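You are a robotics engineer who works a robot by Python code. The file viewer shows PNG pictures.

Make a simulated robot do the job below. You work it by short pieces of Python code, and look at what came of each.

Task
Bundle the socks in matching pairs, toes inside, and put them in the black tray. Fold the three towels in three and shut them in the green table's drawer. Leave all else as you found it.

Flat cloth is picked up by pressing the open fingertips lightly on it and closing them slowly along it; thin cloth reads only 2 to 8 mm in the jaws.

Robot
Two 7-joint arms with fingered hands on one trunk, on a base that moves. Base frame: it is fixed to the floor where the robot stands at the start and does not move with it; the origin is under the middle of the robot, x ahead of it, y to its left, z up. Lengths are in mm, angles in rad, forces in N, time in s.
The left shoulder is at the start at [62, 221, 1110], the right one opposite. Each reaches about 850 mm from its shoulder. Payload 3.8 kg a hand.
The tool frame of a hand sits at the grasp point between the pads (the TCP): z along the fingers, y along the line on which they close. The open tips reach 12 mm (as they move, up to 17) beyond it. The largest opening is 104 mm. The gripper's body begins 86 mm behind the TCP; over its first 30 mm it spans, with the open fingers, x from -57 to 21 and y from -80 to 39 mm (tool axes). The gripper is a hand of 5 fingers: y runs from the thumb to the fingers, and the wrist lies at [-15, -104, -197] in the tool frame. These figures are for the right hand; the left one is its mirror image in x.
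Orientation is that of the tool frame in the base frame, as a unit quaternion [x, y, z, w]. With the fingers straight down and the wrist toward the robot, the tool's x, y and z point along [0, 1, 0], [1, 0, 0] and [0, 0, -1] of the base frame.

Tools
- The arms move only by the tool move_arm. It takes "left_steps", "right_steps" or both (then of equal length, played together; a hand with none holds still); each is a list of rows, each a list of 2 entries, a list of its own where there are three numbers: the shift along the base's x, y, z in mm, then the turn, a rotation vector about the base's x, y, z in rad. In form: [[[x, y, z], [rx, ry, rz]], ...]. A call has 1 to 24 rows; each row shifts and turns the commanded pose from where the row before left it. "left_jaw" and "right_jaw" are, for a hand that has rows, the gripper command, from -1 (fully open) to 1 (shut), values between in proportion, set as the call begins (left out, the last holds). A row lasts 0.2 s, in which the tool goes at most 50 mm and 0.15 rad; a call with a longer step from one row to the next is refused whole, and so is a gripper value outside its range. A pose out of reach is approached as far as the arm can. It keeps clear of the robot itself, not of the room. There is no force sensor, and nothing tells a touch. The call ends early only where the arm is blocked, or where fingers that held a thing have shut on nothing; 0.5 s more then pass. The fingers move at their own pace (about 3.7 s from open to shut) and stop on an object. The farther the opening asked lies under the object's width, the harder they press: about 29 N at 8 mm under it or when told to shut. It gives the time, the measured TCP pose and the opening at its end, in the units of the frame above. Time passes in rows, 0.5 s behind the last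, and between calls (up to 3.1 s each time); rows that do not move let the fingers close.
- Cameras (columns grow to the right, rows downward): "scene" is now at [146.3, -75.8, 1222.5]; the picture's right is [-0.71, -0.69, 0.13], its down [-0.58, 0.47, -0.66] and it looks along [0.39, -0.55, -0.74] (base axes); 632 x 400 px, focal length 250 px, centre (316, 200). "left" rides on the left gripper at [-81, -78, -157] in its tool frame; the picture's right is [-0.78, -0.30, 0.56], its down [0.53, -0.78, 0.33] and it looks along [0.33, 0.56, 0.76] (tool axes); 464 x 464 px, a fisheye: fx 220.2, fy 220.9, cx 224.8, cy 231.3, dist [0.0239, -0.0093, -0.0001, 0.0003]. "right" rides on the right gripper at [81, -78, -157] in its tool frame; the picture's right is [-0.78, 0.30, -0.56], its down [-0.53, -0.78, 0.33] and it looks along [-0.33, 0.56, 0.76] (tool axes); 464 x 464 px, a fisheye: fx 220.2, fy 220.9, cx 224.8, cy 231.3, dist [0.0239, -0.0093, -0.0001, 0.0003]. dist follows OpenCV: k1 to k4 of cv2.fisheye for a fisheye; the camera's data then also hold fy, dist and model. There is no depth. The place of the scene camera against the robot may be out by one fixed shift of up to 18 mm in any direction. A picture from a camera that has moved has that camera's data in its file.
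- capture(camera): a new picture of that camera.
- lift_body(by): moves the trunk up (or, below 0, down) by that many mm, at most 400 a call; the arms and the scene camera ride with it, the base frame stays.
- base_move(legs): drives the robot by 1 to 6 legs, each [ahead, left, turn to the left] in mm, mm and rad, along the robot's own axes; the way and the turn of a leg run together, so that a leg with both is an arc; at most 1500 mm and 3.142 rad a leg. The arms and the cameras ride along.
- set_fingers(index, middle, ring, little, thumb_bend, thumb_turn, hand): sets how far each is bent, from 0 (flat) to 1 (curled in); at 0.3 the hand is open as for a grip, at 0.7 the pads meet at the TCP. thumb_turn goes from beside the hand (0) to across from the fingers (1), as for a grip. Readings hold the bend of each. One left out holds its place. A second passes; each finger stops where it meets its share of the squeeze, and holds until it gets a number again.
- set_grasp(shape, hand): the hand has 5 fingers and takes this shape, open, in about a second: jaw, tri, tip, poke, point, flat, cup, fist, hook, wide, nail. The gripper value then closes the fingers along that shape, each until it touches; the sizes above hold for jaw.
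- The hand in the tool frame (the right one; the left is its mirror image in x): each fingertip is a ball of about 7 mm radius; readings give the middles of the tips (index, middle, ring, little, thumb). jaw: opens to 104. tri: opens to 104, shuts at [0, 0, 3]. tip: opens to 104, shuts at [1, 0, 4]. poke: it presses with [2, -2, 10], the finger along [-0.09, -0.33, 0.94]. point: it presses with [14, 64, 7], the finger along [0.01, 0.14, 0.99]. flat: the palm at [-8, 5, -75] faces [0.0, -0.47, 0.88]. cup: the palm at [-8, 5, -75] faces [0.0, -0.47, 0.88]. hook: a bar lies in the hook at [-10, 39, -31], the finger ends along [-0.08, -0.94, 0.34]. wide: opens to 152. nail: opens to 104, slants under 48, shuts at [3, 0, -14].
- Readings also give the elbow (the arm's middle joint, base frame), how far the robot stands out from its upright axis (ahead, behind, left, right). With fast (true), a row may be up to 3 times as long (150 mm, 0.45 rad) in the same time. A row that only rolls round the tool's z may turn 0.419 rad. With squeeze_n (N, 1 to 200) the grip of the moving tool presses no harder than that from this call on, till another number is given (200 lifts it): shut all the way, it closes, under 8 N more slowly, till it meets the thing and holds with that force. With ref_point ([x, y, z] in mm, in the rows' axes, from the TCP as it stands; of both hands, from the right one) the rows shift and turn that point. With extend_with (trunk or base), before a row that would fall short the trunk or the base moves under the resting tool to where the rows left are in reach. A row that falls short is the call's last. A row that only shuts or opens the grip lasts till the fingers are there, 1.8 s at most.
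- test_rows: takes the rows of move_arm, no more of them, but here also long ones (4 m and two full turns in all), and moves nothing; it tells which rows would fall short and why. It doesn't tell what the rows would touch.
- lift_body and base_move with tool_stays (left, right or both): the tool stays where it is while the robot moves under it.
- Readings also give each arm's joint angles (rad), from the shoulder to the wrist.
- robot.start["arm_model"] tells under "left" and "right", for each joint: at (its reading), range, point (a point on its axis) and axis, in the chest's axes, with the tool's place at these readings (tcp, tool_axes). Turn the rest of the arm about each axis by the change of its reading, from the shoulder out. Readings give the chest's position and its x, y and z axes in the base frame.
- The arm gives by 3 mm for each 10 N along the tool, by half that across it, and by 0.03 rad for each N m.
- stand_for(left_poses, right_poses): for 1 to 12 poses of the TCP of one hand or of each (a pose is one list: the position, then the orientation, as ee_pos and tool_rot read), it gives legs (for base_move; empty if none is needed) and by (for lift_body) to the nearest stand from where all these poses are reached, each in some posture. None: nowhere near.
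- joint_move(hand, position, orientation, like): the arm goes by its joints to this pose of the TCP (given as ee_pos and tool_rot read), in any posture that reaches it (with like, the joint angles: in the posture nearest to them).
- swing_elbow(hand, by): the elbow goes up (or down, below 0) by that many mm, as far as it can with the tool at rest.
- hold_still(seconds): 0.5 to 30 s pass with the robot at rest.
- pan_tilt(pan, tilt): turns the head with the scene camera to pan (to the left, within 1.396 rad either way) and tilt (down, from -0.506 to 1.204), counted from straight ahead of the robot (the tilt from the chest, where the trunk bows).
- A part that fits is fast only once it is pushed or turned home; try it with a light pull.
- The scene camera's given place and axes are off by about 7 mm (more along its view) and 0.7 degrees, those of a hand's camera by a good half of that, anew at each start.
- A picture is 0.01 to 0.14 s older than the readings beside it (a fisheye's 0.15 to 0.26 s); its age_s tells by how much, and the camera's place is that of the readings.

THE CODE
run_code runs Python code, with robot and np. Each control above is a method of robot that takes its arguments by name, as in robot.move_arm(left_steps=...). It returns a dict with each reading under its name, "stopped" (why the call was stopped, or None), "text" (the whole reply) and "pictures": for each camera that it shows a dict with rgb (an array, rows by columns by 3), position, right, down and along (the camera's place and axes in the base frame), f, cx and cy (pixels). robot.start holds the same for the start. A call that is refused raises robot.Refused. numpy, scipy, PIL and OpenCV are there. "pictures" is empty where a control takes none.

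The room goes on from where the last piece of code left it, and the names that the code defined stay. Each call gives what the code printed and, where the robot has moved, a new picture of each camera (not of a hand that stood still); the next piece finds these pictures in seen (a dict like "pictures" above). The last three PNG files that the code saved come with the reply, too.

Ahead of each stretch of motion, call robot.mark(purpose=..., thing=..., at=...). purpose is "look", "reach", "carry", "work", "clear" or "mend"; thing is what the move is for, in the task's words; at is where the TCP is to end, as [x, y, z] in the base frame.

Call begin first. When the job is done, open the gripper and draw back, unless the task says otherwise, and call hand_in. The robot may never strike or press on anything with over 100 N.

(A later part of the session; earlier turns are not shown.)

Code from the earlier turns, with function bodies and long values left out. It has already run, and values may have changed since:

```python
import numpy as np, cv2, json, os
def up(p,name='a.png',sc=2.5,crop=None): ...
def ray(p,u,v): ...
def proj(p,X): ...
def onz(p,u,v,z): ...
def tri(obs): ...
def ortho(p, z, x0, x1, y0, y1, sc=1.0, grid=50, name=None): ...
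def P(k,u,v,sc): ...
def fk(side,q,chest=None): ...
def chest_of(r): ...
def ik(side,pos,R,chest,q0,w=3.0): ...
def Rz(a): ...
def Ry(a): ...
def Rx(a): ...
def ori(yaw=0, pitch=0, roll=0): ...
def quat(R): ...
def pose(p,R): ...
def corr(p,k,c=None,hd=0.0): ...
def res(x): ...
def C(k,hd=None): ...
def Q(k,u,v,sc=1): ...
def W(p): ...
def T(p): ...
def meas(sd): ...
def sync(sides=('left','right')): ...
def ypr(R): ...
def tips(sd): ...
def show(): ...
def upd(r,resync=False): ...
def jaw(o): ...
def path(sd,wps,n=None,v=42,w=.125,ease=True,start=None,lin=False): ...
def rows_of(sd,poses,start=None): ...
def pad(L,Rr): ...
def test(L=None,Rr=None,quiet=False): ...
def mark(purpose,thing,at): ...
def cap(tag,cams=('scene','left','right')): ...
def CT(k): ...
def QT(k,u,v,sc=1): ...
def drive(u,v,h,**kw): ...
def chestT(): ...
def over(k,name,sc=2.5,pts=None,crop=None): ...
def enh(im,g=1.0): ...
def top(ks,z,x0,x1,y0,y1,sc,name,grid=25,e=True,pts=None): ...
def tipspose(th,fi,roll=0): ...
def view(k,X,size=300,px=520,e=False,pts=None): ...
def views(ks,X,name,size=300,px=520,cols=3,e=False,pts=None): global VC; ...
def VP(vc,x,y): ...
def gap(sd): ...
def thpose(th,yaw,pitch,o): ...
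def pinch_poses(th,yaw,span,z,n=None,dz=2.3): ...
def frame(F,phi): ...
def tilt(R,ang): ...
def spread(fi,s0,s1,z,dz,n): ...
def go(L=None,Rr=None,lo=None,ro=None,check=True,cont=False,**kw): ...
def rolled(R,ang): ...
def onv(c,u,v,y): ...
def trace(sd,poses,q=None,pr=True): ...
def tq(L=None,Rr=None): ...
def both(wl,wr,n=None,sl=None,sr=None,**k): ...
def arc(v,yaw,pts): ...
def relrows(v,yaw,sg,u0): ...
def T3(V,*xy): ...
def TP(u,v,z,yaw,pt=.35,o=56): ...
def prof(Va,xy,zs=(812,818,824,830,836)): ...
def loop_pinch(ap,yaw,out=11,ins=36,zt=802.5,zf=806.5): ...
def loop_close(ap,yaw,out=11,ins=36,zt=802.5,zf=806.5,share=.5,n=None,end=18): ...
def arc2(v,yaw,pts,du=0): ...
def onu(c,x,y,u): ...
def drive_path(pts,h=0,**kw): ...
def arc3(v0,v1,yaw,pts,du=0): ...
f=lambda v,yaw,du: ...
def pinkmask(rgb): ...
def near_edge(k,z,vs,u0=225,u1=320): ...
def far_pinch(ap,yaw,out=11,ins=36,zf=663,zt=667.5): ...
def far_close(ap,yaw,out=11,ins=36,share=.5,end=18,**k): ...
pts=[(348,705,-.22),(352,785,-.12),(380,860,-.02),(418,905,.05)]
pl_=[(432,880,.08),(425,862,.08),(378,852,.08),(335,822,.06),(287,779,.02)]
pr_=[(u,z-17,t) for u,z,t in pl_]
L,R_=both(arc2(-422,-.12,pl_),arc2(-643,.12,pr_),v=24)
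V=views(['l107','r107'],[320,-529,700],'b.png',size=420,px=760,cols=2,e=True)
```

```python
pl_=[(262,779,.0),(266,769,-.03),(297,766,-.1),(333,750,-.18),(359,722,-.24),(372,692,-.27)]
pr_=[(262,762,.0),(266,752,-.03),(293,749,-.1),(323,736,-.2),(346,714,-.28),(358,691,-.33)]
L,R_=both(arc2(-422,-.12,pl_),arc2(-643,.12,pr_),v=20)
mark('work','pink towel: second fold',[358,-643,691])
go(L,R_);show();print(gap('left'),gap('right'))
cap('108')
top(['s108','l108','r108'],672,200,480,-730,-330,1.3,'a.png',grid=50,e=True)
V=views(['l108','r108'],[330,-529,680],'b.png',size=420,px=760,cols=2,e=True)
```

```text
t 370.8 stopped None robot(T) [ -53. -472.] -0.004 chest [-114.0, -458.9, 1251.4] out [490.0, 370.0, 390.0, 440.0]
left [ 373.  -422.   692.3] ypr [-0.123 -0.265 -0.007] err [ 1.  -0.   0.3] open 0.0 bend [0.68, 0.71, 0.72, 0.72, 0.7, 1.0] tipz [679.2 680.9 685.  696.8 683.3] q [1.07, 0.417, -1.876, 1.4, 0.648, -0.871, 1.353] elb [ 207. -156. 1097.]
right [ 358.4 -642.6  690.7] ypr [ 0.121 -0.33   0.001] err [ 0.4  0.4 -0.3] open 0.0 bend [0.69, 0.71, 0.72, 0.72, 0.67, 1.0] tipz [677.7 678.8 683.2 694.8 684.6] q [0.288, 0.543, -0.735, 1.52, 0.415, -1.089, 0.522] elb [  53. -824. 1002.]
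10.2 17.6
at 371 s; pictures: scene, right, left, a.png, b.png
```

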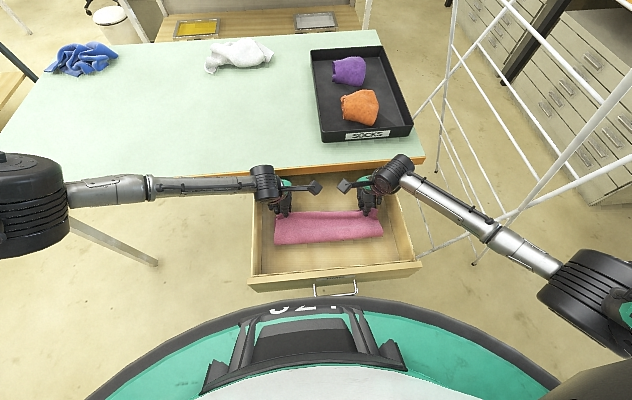

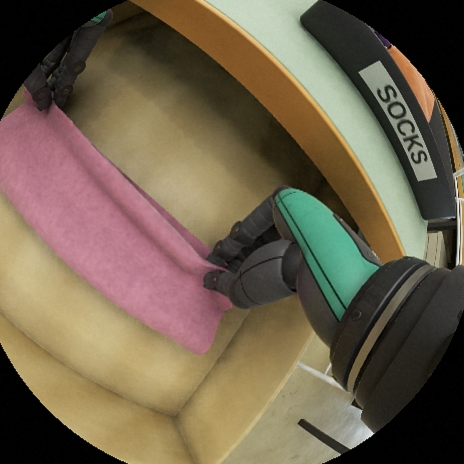

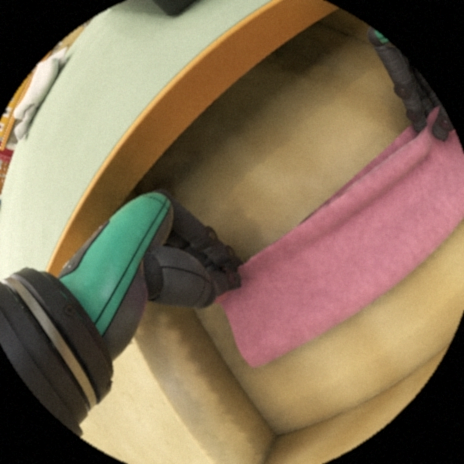

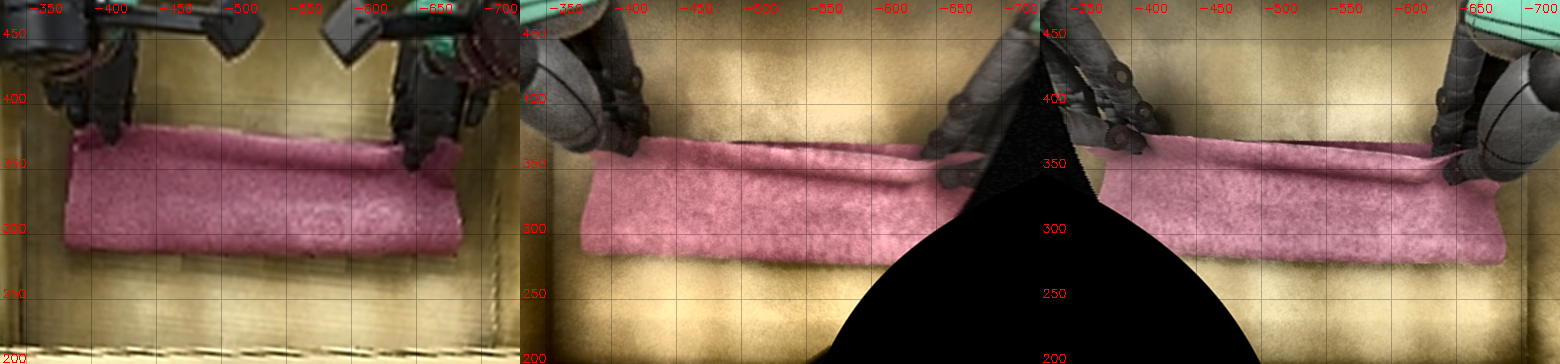

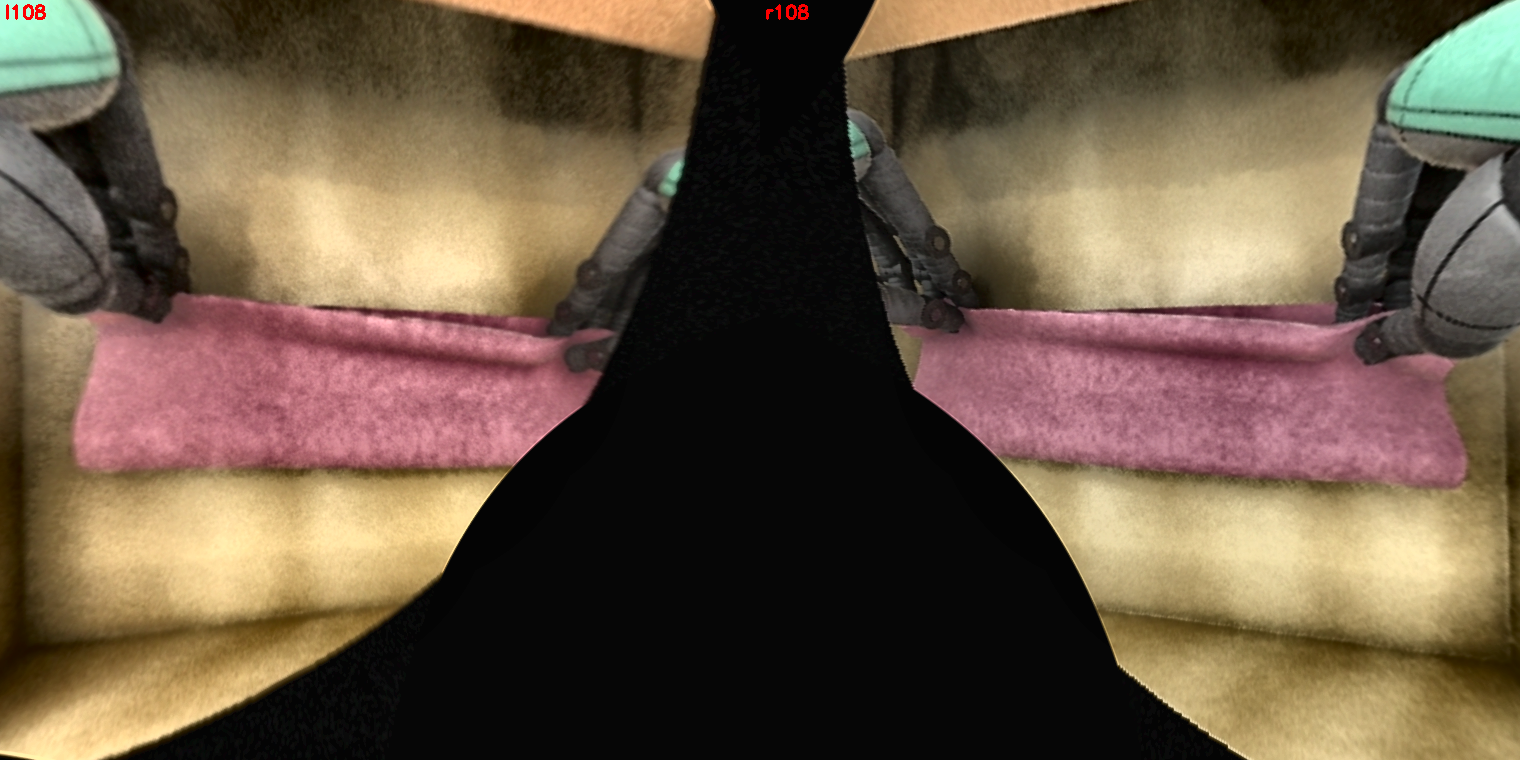

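```python
mark('clear','pink towel',[300,-643,725])
pl_=[(372,691,-.26),(372,690,-.24),(375,691,-.18),(381,694,-.08),(386,702,.02),(380,718,.1),(355,730,.16),(320,733,.18)]
pr_=[(358,690,-.32),(358,689,-.3),(363,690,-.24),(373,693,-.12),(381,701,.0),(378,718,.1),(354,730,.16),(320,733,.18)]
f=lambda v,yaw,pts:[(np.array(p,float),R) for p,R in arc2(v,yaw,pts)]
go(f(-422,-.12,pl_),f(-643,.12,pr_),lo=20,ro=20,cont=True);show()
cap('109')
top(['s109','l109','r109'],676,200,480,-730,-330,1.3,'a.png',grid=50,e=True)
V=views(['l109','r109'],[330,-529,680],'b.png',size=420,px=760,cols=2,e=True)
```

```text
t 373.5 stopped None robot(T) [ -53. -472.] -0.004 chest [-114.1, -458.9, 1251.3] out [420.0, 370.0, 440.0, 470.0]
left [ 320.6 -421.4  733.2] ypr [-0.12   0.182  0.   ] err [0.6 0.6 0.2] open 19.9 bend [0.62, 0.62, 0.62, 0.63, 0.62, 1.0] tipz [725.4 724.9 730.  741.5 719.8] q [0.922, 0.595, -1.929, 1.829, -0.19, -1.175, 1.852] elb [ 165. -107. 1076.]
right [ 319.2 -642.8  732.6] ypr [ 0.121  0.18  -0.001] err [-0.8  0.2 -0.4] open 22.1 bend [0.62, 0.62, 0.62, 0.63, 0.61, 1.0] tipz [724.8 724.3 729.1 740.5 719.9] q [-0.211, 0.675, -0.562, 1.93, -0.253, -0.691, 0.925] elb [ -67. -859. 1013.]
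at 374 s; pictures: scene, right, left, a.png, b.png
```

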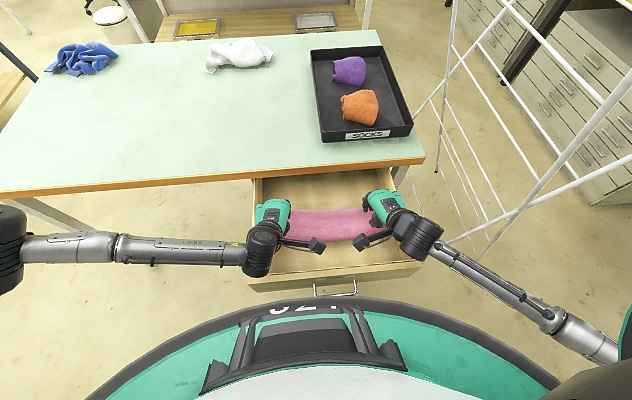

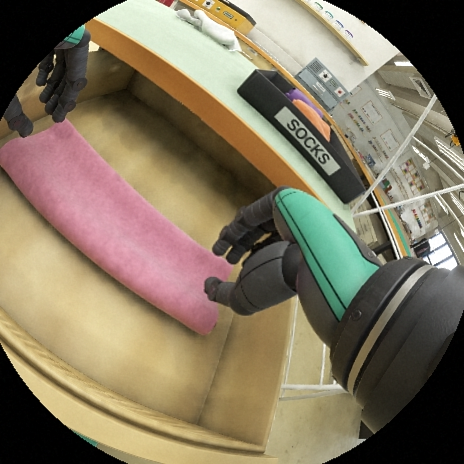

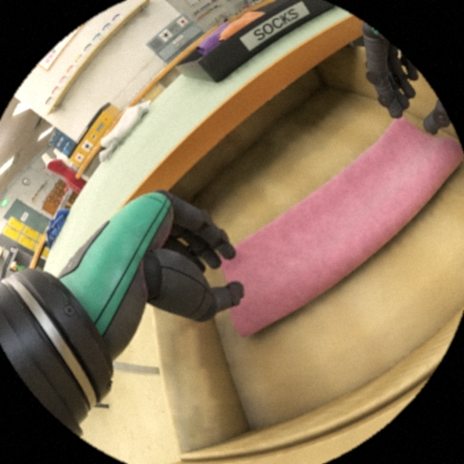

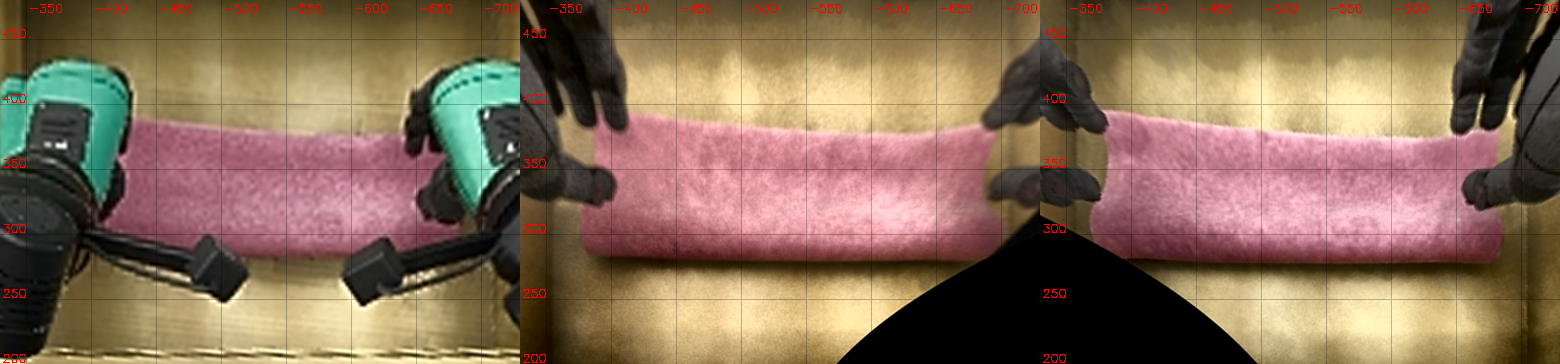

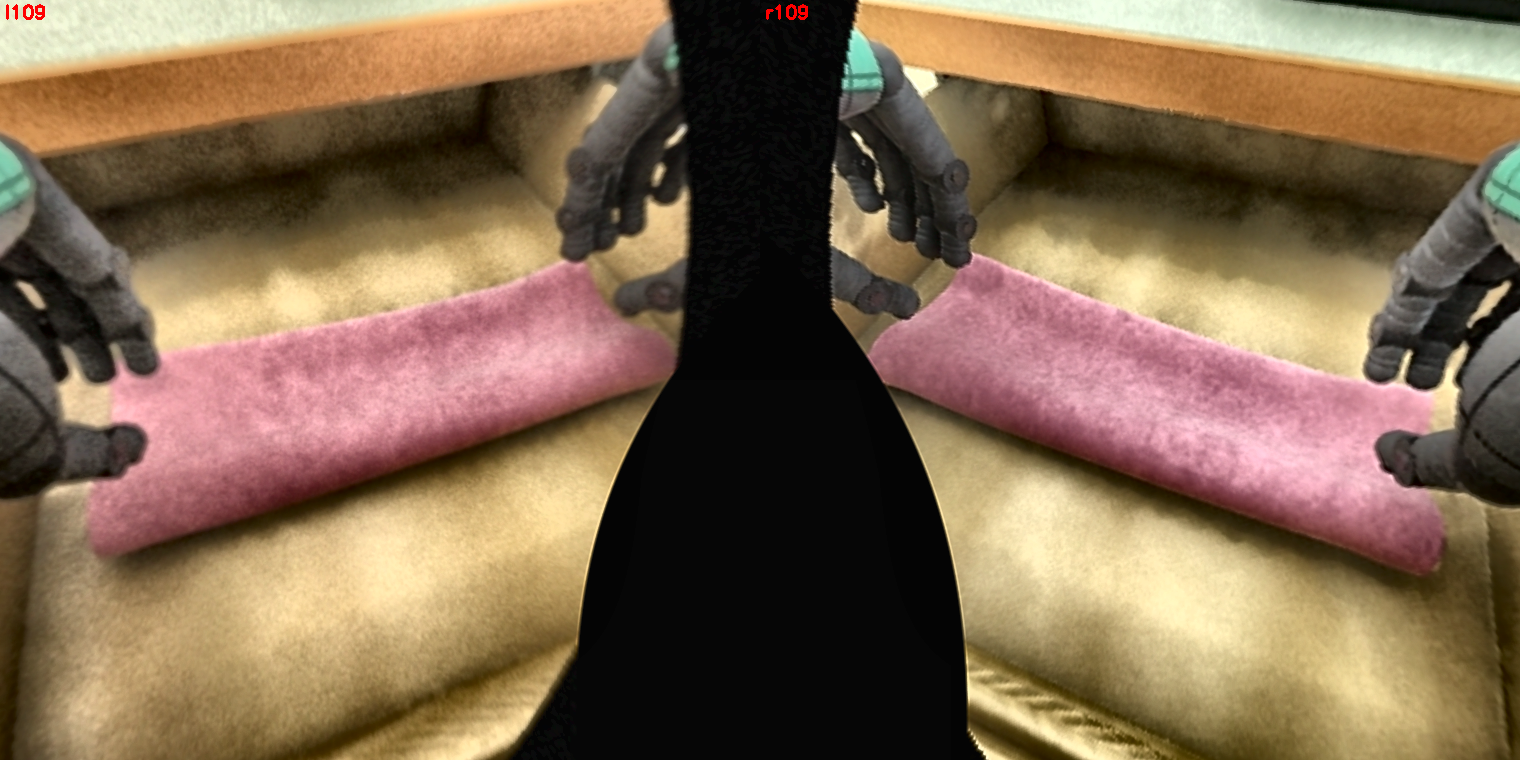

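```python
def slide_pts(v,yaw,u0,lst): return [TP(u0+du,v,z,yaw,t,14) for du,z,t in lst]
lst=[(2,700,.14),(0,684,.12),(0,671,.12)]
mark('work','pink towel: slide to the back',[300,-640,683])
L,R_=both(slide_pts(-425,-.12,301,lst),slide_pts(-638,.12,297,lst),v=18)
go(L,R_,lo=14,ro=14);show()
lst=[(35,671,.2),(75,671,.33)]
L,R_=both(slide_pts(-425,-.12,301,lst),slide_pts(-638,.12,299,lst),v=20)
go(L,R_);show()
cap('110')
top(['s110','l110','r110'],676,280,580,-730,-330,1.3,'a.png',grid=50,e=True)
V=views(['l110','r110'],[410,-529,680],'b.png',size=420,px=760,cols=2,e=True)
```

```text
t 375.0 stopped None robot(T) [ -53. -472.] -0.004 chest [-115.2, -458.4, 1252.0] out [420.0, 370.0, 420.0, 450.0]
left [ 315.  -426.6  685.7] ypr [-0.121  0.124  0.001] err [ 0.7 -0.   2.5] open 14.2 bend [0.66, 0.65, 0.65, 0.65, 0.65, 1.0] tipz [677.  676.9 680.3 692.7 675.5] q [0.862, 0.513, -1.936, 1.655, -0.176, -1.086, 1.878] elb [ 162. -129. 1059.]
right [ 309.  -635.5  683.7] ypr [0.118 0.123 0.003] err [-1.4  0.9  0.5] open 13.9 bend [0.65, 0.65, 0.64, 0.65, 0.65, 1.0] tipz [674.8 674.  678.7 690.2 673.3] q [-0.178, 0.592, -0.602, 1.768, -0.272, -0.635, 0.915] elb [ -63. -839. 1000.]
t 376.7 stopped None robot(T) [ -53. -472.] -0.004 chest [-115.4, -458.4, 1252.0] out [480.0, 370.0, 400.0, 410.0]
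left [ 387.4 -427.1  688.3] ypr [-0.127  0.331 -0.004] err [-0.6 -0.7  2.5] open 14.6 bend [0.64, 0.65, 0.65, 0.65, 0.64, 1.0] tipz [681.8 682.5 685.8 697.9 674. ] q [0.853, 0.449, -1.911, 1.45, -0.398, -1.014, 2.014] elb [ 166. -147. 1052.]
right [ 384.  -635.1  686.9] ypr [ 0.128  0.33  -0.005] err [-2.   1.5  1.1] open 12.7 bend [0.65, 0.65, 0.64, 0.65, 0.65, 1.0] tipz [681.  680.2 685.  696.5 672.3] q [-0.101, 0.429, -0.503, 1.557, -0.51, -0.396, 0.979] elb [ -45. -797.  978.]
at 377 s; pictures: scene, right, left, a.png, b.png
```

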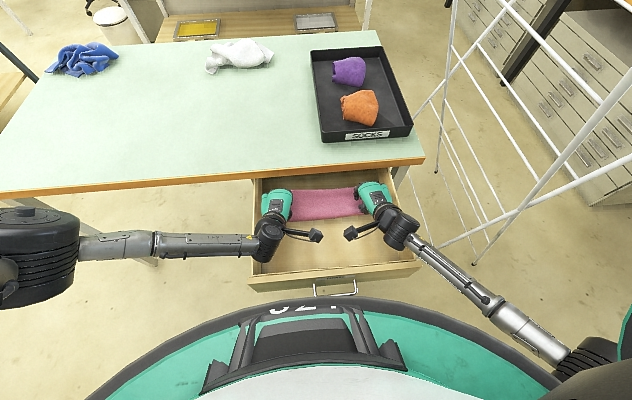

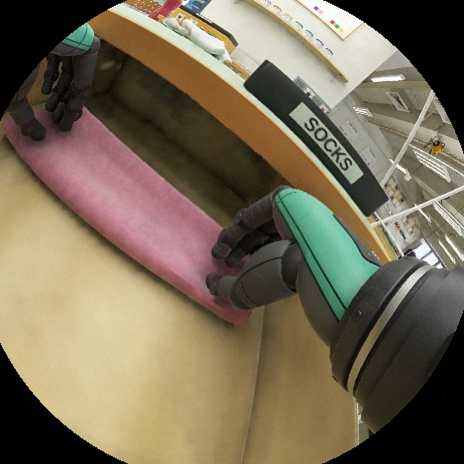

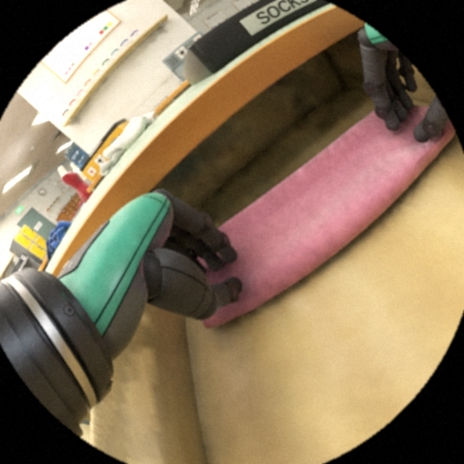

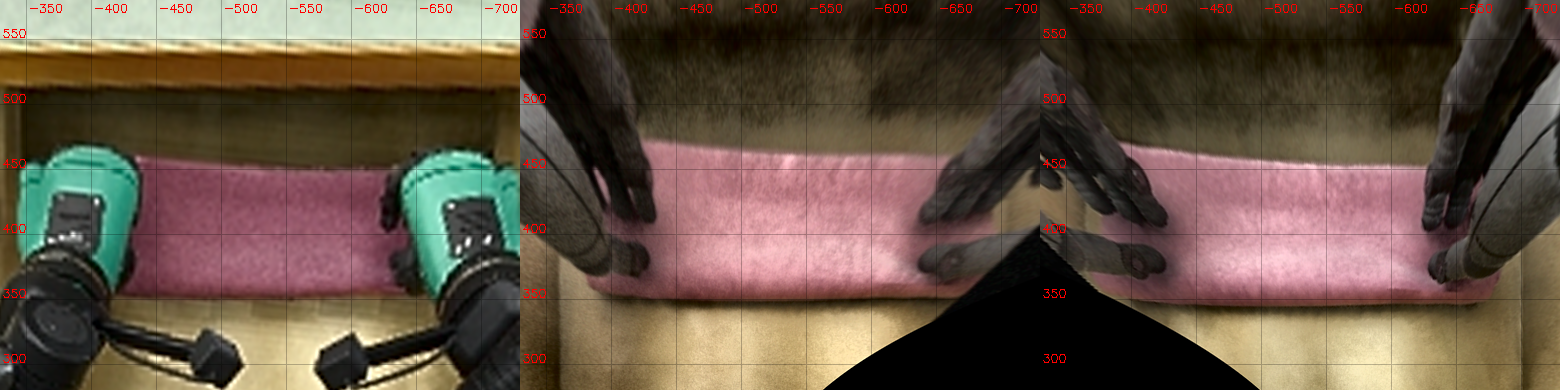

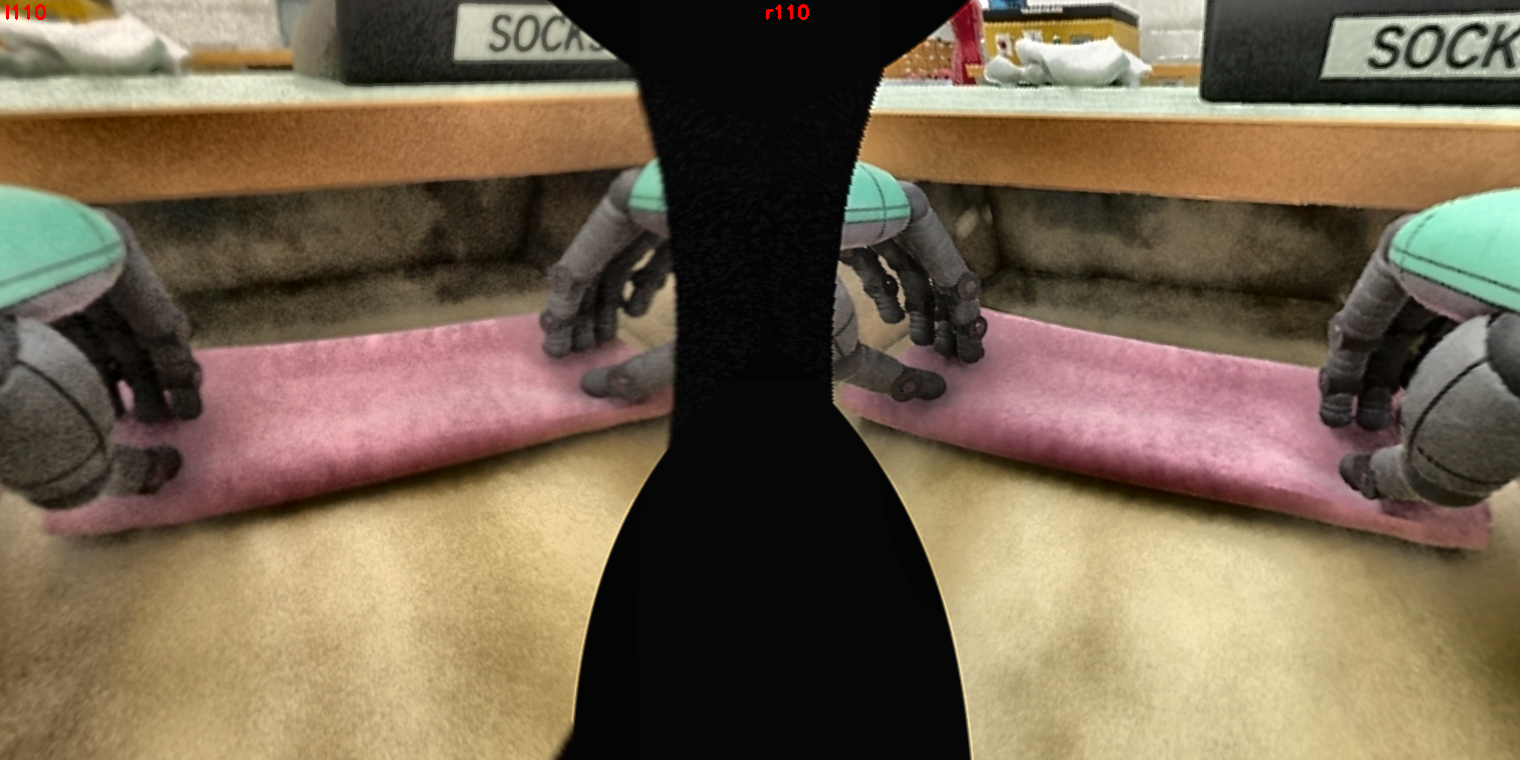

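```python
def sp(v,yaw,lst): return [TP(u,v,z,yaw,t,o_) for u,z,t,o_ in lst]
lst=[(405,672.3,.5,8),(450,672,.71,4)]
L,R_=both(sp(-426,-.12,lst),sp(-636,.12,[(u+2,z-1.2,t,o_) for u,z,t,o_ in lst]),v=20,w=.1)
mark('work','pink towel: slide to the back',R_[-1][0])
go(L,R_,lo=4,ro=4);show()
lst=[(446,690,.7,4),(415,702,.55,4),(385,730,.38,4),(372,790,.25,4),(385,850,.2,4)]
L,R_=both(sp(-426,-.12,lst),sp(-636,.12,lst),v=34)
mark('clear','pink towel',R_[-1][0])
go(L,R_);show()
cap('111')
top(['s111','l111','r111'],676,280,580,-730,-330,1.3,'a.png',grid=50,e=True)
```

```text
t 379.1 stopped None robot(T) [ -53. -472.] -0.004 chest [-115.3, -458.5, 1252.2] out [530.0, 370.0, 350.0, 410.0]
left [ 454.1 -426.4  689. ] ypr [-0.12   0.709 -0.003] err [-0.4  0.1  1.5] open 5.3 bend [0.69, 0.69, 0.68, 0.69, 0.68, 1.0] tipz [684.5 684.4 688.  698.8 675.1] q [0.754, 0.262, -1.92, 1.009, -0.864, -1.084, 2.402] elb [ 153. -200. 1024.]
right [ 454.1 -634.7  686.8] ypr [ 0.123  0.712 -0.001] err [-2.4  0.7  0.5] open 4.6 bend [0.69, 0.69, 0.69, 0.68, 0.69, 1.0] tipz [683.6 683.3 685.7 696.3 671.9] q [0.22, 0.452, -0.899, 1.112, -1.74, -0.592, 2.459] elb [  34. -797.  985.]
t 382.0 stopped None robot(T) [ -53. -472.] -0.004 chest [-114.3, -458.8, 1251.8] out [490.0, 370.0, 450.0, 520.0]
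left [ 392.8 -426.9  862.1] ypr [-0.12   0.199  0.002] err [-0.2  0.1 -0.1] open 3.8 bend [0.69, 0.69, 0.68, 0.69, 0.69, 1.0] tipz [852.5 852.9 856.9 869.4 850.1] q [1.155, 0.677, -1.768, 2.007, 0.134, -1.22, 1.613] elb [ 191.  -89. 1135.]
right [ 392.9 -635.2  861.8] ypr [0.119 0.198 0.004] err [-0.1 -0.2 -0.4] open 6.0 bend [0.69, 0.69, 0.69, 0.68, 0.68, 1.0] tipz [853.3 852.5 856.2 868.3 849.7] q [0.288, 0.927, -0.808, 2.115, 0.105, -0.979, 1.009] elb [  34. -910. 1068.]
at 382 s; pictures: scene, right, left, a.png
```

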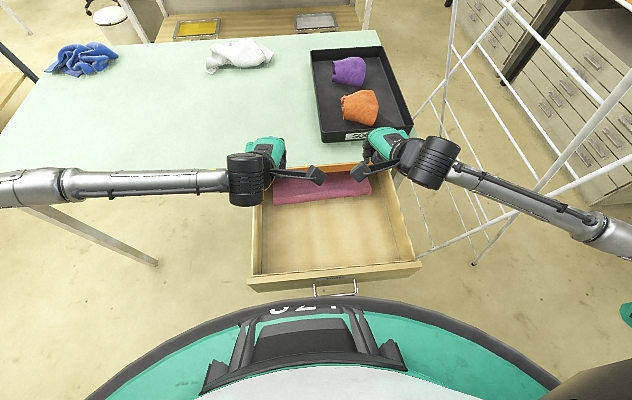

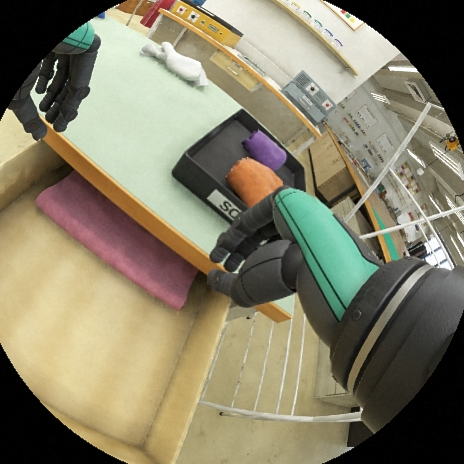

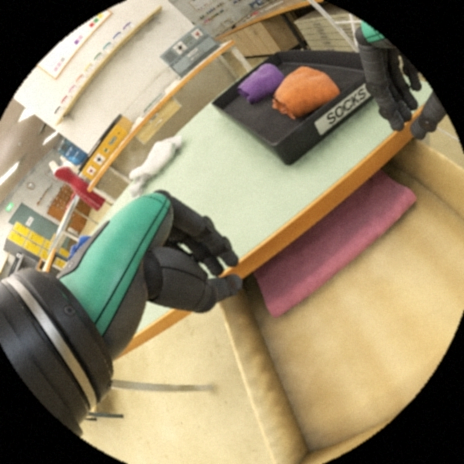

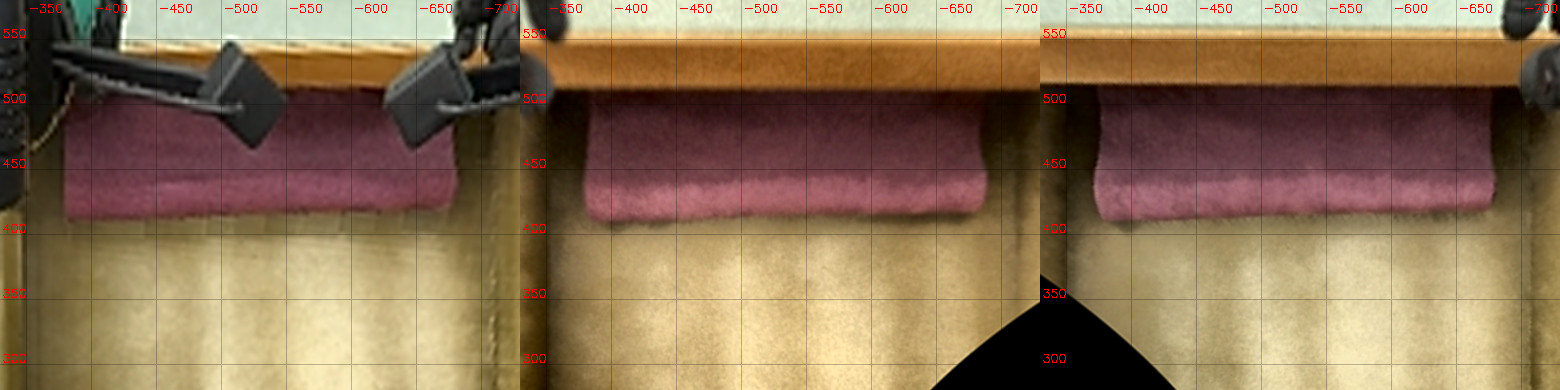

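```python
mark('reach','white towel',[725,-263,862])
drive_path([(-52,-120),(276,-100)])
upd(robot.pan_tilt(pan=-0.1,tilt=0.85));sync();show()
cap('112')
over('s112','a.png',sc=2.2)
V=views(['s112','l112','r112'],[950,-300,815],'b.png',size=320,px=600,cols=3,e=True)
```

```text
t 388.5 stopped None robot(T) [275. -92.] -0.007 chest [248.6, -119.2, 1251.7] out [490.0, 370.0, 450.0, 520.0]
left [720.  -52.3 862.1] ypr [-0.121  0.2   -0.001] err [0. 0. 0.] open 3.8 bend [0.69, 0.69, 0.68, 0.69, 0.69, 1.0] tipz [852.6 852.9 856.9 869.3 850.1] q [1.155, 0.679, -1.768, 2.009, 0.133, -1.216, 1.614] elb [ 518.  287. 1135.]
right [ 720.5 -260.6  861.6] ypr [0.119 0.198 0.004] err [0. 0. 0.] open 6.0 bend [0.69, 0.69, 0.69, 0.68, 0.68, 1.0] tipz [853.1 852.3 856.  868.1 849.5] q [0.288, 0.923, -0.808, 2.114, 0.103, -0.979, 1.009] elb [ 362. -536. 1067.]
at 388 s; pictures: scene, right, left, a.png, b.png
```

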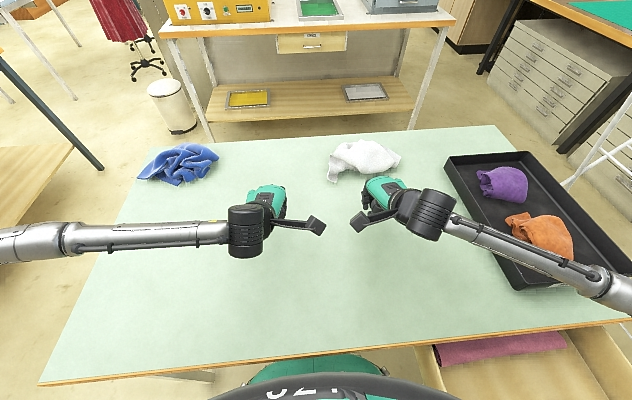

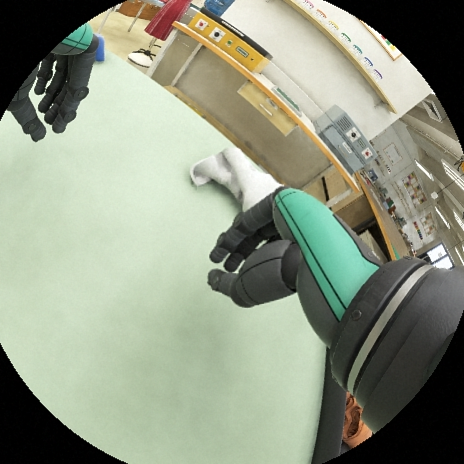

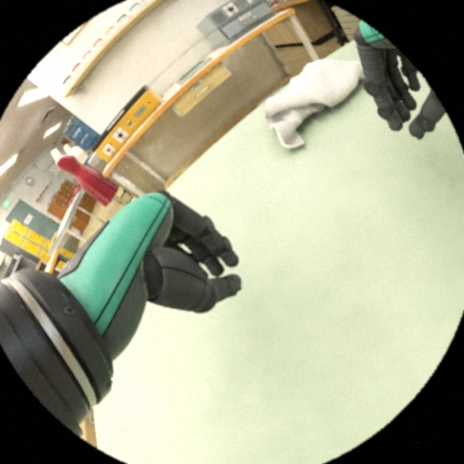

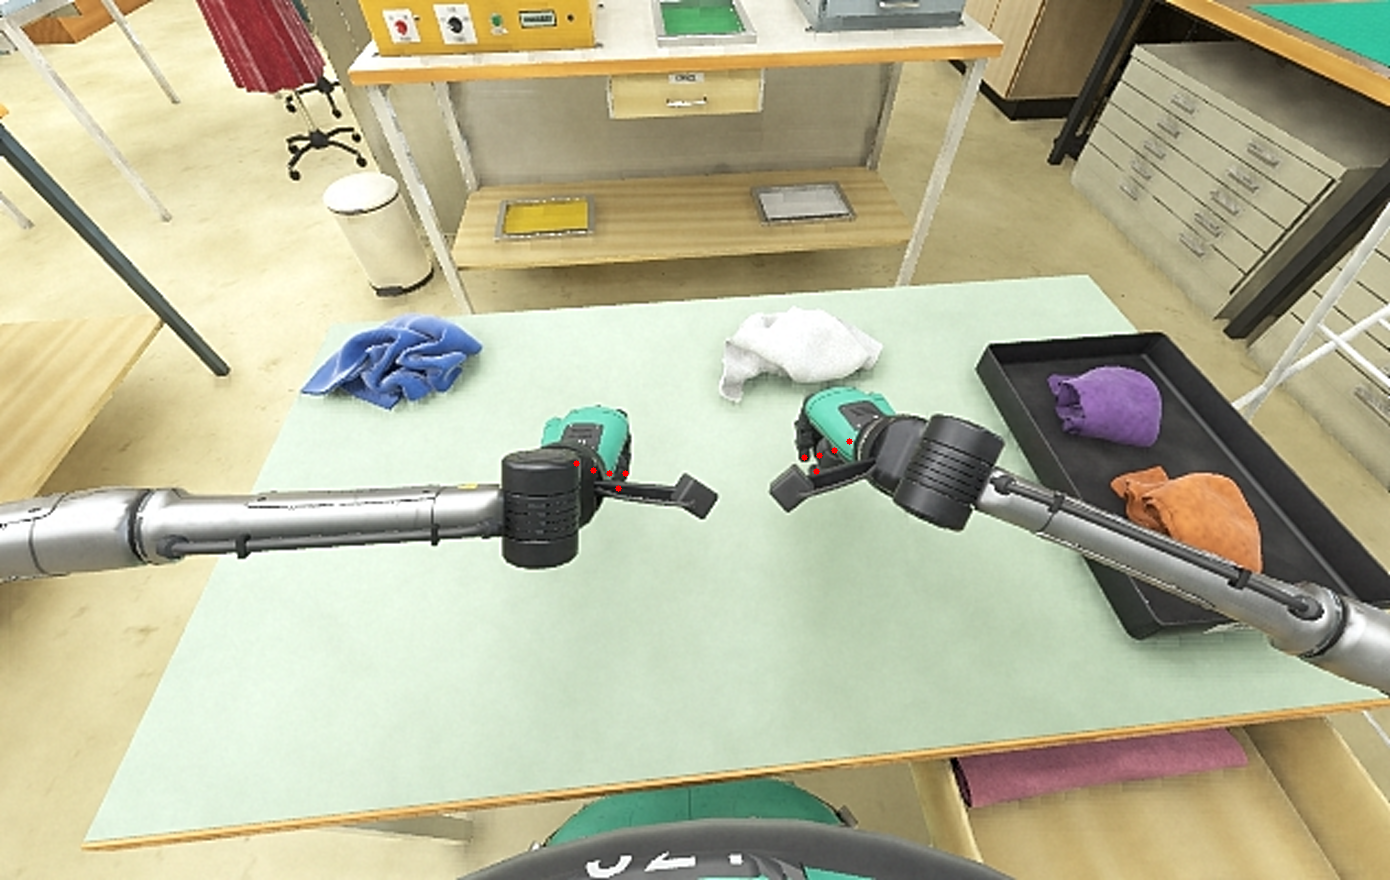

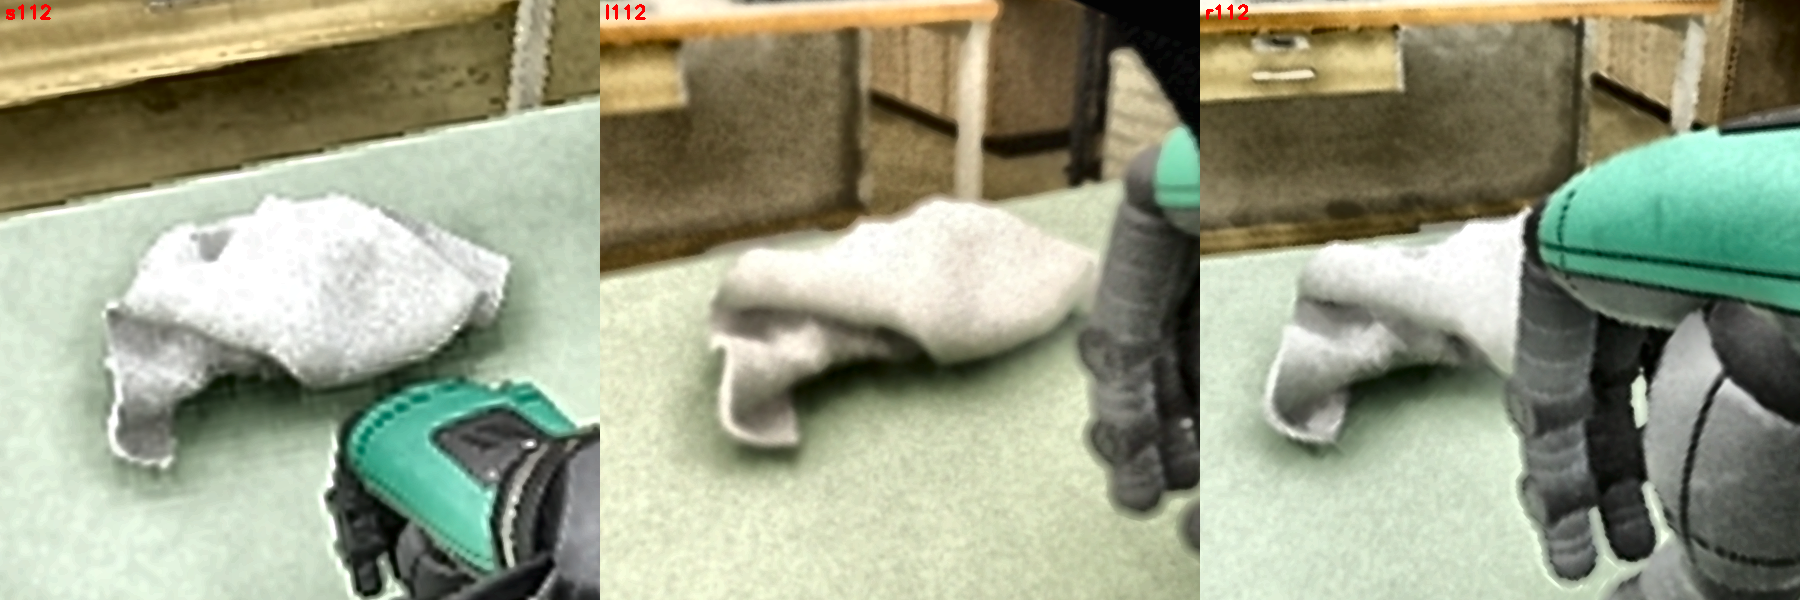

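```python
V=views(['r84','r85','l85','r78','l78','r90'],[930,-260,815],'a.png',size=300,px=520,cols=3,e=True)
V2=views(['r112','l112','r85','l85','s112','r82'],[885,-210,815],'b.png',size=130,px=520,cols=3,e=True)
```

```text
at 388 s; pictures: a.png, b.png
```

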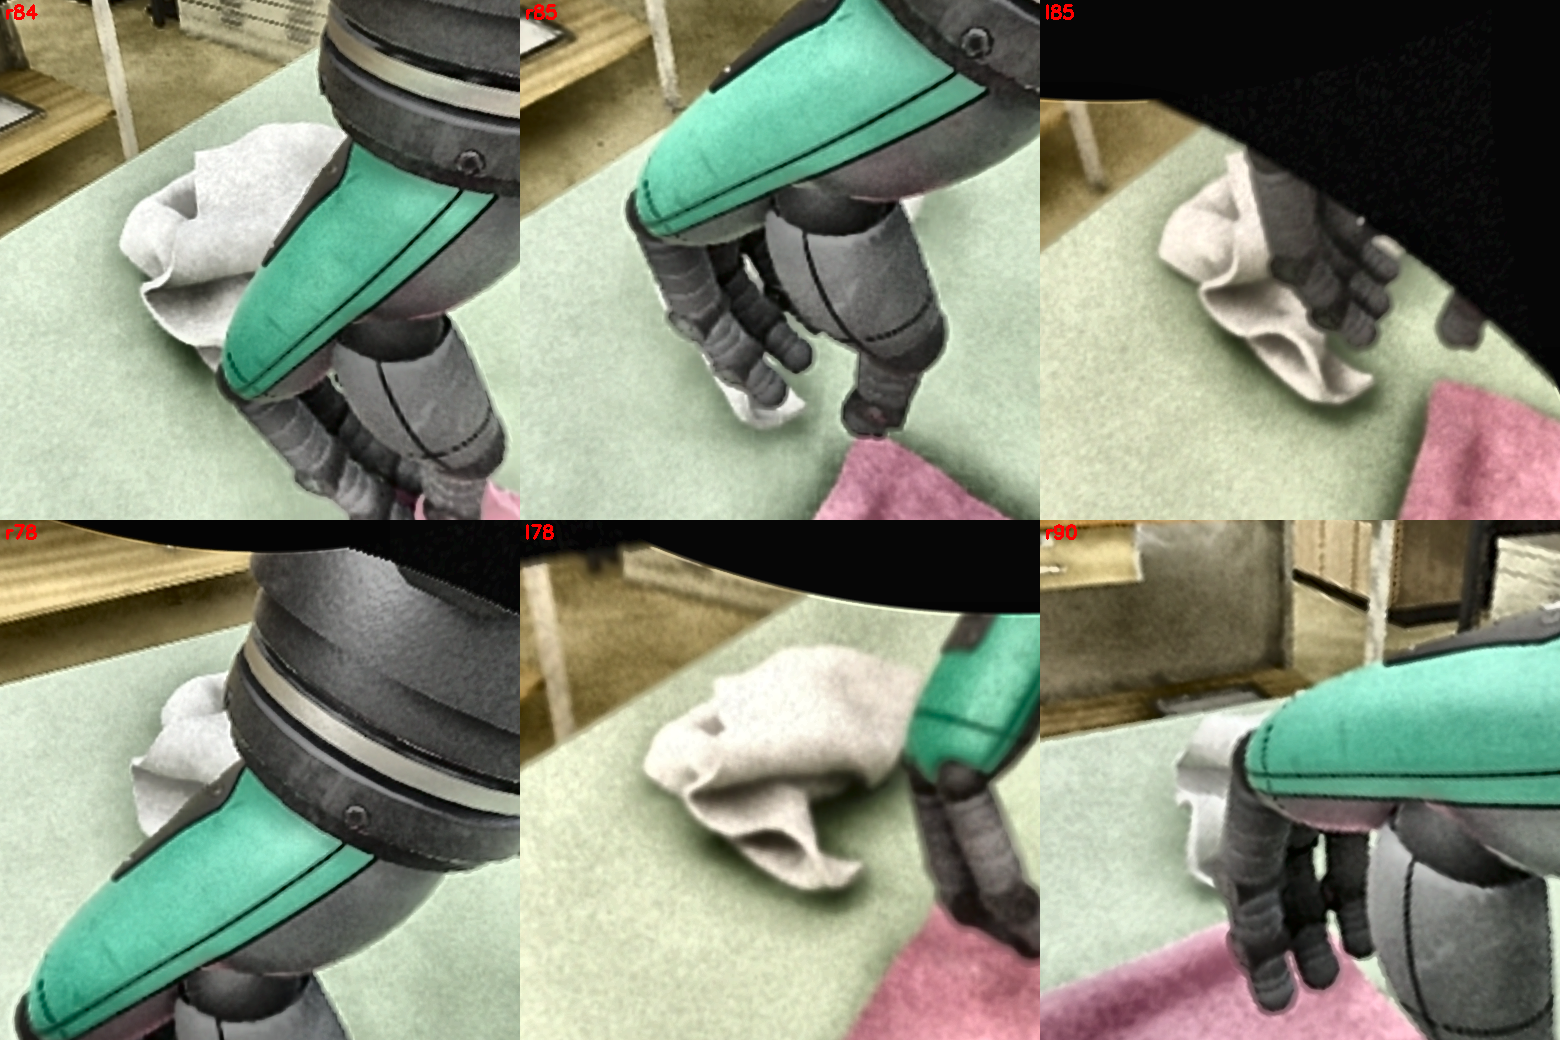

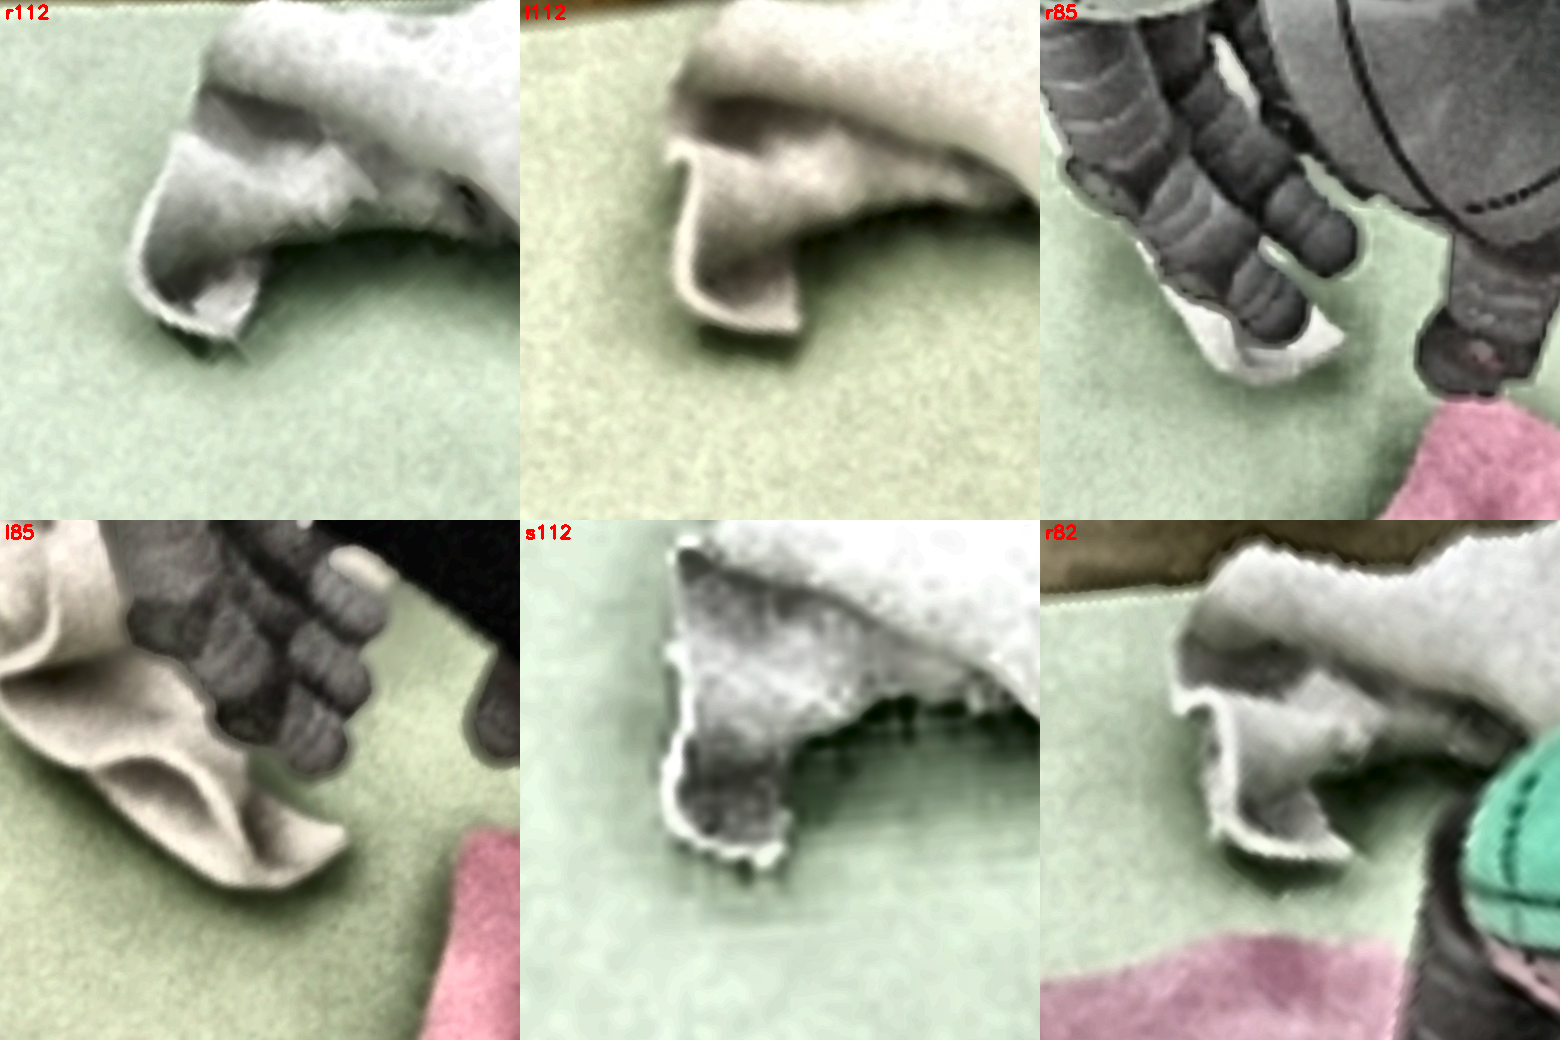

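```python
print('tip',T3(V2,(238,338),(797,330),(1345,338),(345,838),(775,862),(1352,853)))
print('rim top',T3(V2,(180,135),(685,150),(150,760),(1215,700)))
print('rim left',T3(V2,(135,275),(682,275),(243,860),(672,795),(1222,825)))
top(['s112','s85','s78'],810,840,1090,-460,-150,1.7,'a.png',grid=25,e=True)
```

```text
tip (array([ 862.2, -207. ,  807.7]), [3.3, 1.4, 4.4, 1.7, 3.1, 9.8])
rim top (array([ 905. , -191.5,  835.8]), [3.8, 2.8, 1.9, 5.2])
rim left (array([ 878.6, -183.5,  816. ]), [4.4, 3.1, 1.4, 4.3, 8.3])
at 388 s; pictures: a.png
```

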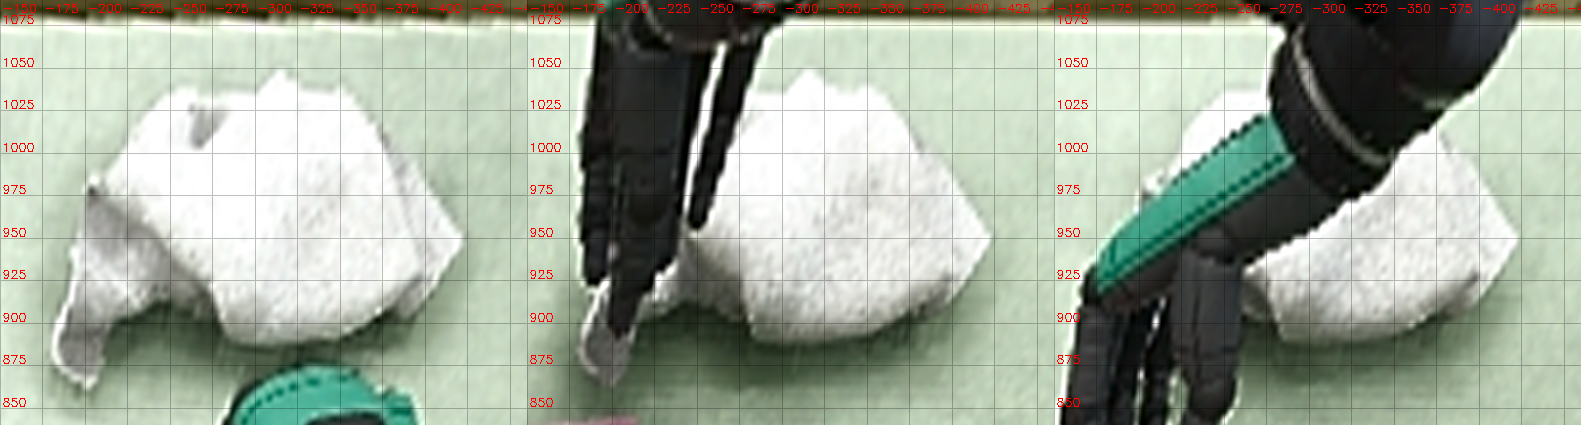

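```python
def pin(th,yaw,span,zt,zf):
    d=np.array([np.cos(yaw),np.sin(yaw),0]);a=np.array([th[0],th[1],0.]);return tipspose(a+[0,0,zt],a+span*d+[0,0,zf])
def pin_close(th,yaw,span,zt,zf,share=.5,end=16):
    d=np.array([np.cos(yaw),np.sin(yaw)]);n=max(3,int(np.ceil((span-14)/5.6)));res=[]
    for i in range(1,n+1):
        c=(span-end)*i/n;p,R,_=pin(np.array(th)+d*c*share,yaw,span-c,zt,zf);res.append((p,R))
    return res+[res[-1]]*2
pl,Rl,o=pin((854,-188),-.5,33,802.5,805.5);print(pl,o)
L,R_=both([(pl+[-50,40,55],ori(-.35,.15,0)),(pl+[-6,3,32],Rl)],[((705,-340,872),None),((705,-390,880),ori(.1,.15,0))],v=36)
print(test(L+[(pl,Rl)],R_))
mark('reach','white towel: corner',pl+[0,0,32])
go(L,R_,lo=o,ro=30);show()
cap('113')
V=views(['l113','r113','s113'],[872,-200,815],'b.png',size=140,px=520,cols=3,e=True,pts=[np.array(p) for p in[(854,-188,803),(883,-204,806)]])
```

```text
[ 868.2020282  -195.75860337  814.48562622] 19.136083051561805
test: every row is in reach
True
t 390.5 stopped None robot(T) [275. -92.] -0.007 chest [248.6, -119.4, 1251.9] out [650.0, 370.0, 320.0, 580.0]
left [ 862.5 -193.1  846.4] ypr [-0.501  0.086 -0.   ] err [ 0.3 -0.3 -0.1] open 18.0 bend [0.63, 0.63, 0.63, 0.63, 0.63, 1.0] tipz [836.8 837.  840.7 853.3 834.4] q [1.286, 0.093, -1.747, 1.037, 0.801, -0.644, 0.874] elb [ 576.  124. 1149.]
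right [ 705.6 -390.5  880. ] ypr [ 0.103  0.156 -0.003] err [ 0.6 -0.5  0. ] open 31.2 bend [0.59, 0.59, 0.59, 0.59, 0.58, 1.0] tipz [873.8 872.3 876.5 888.5 867. ] q [0.161, 1.384, -0.663, 2.138, 0.36, -0.672, 1.073] elb [ 327. -600. 1181.]
at 390 s; pictures: scene, right, left, b.png
```

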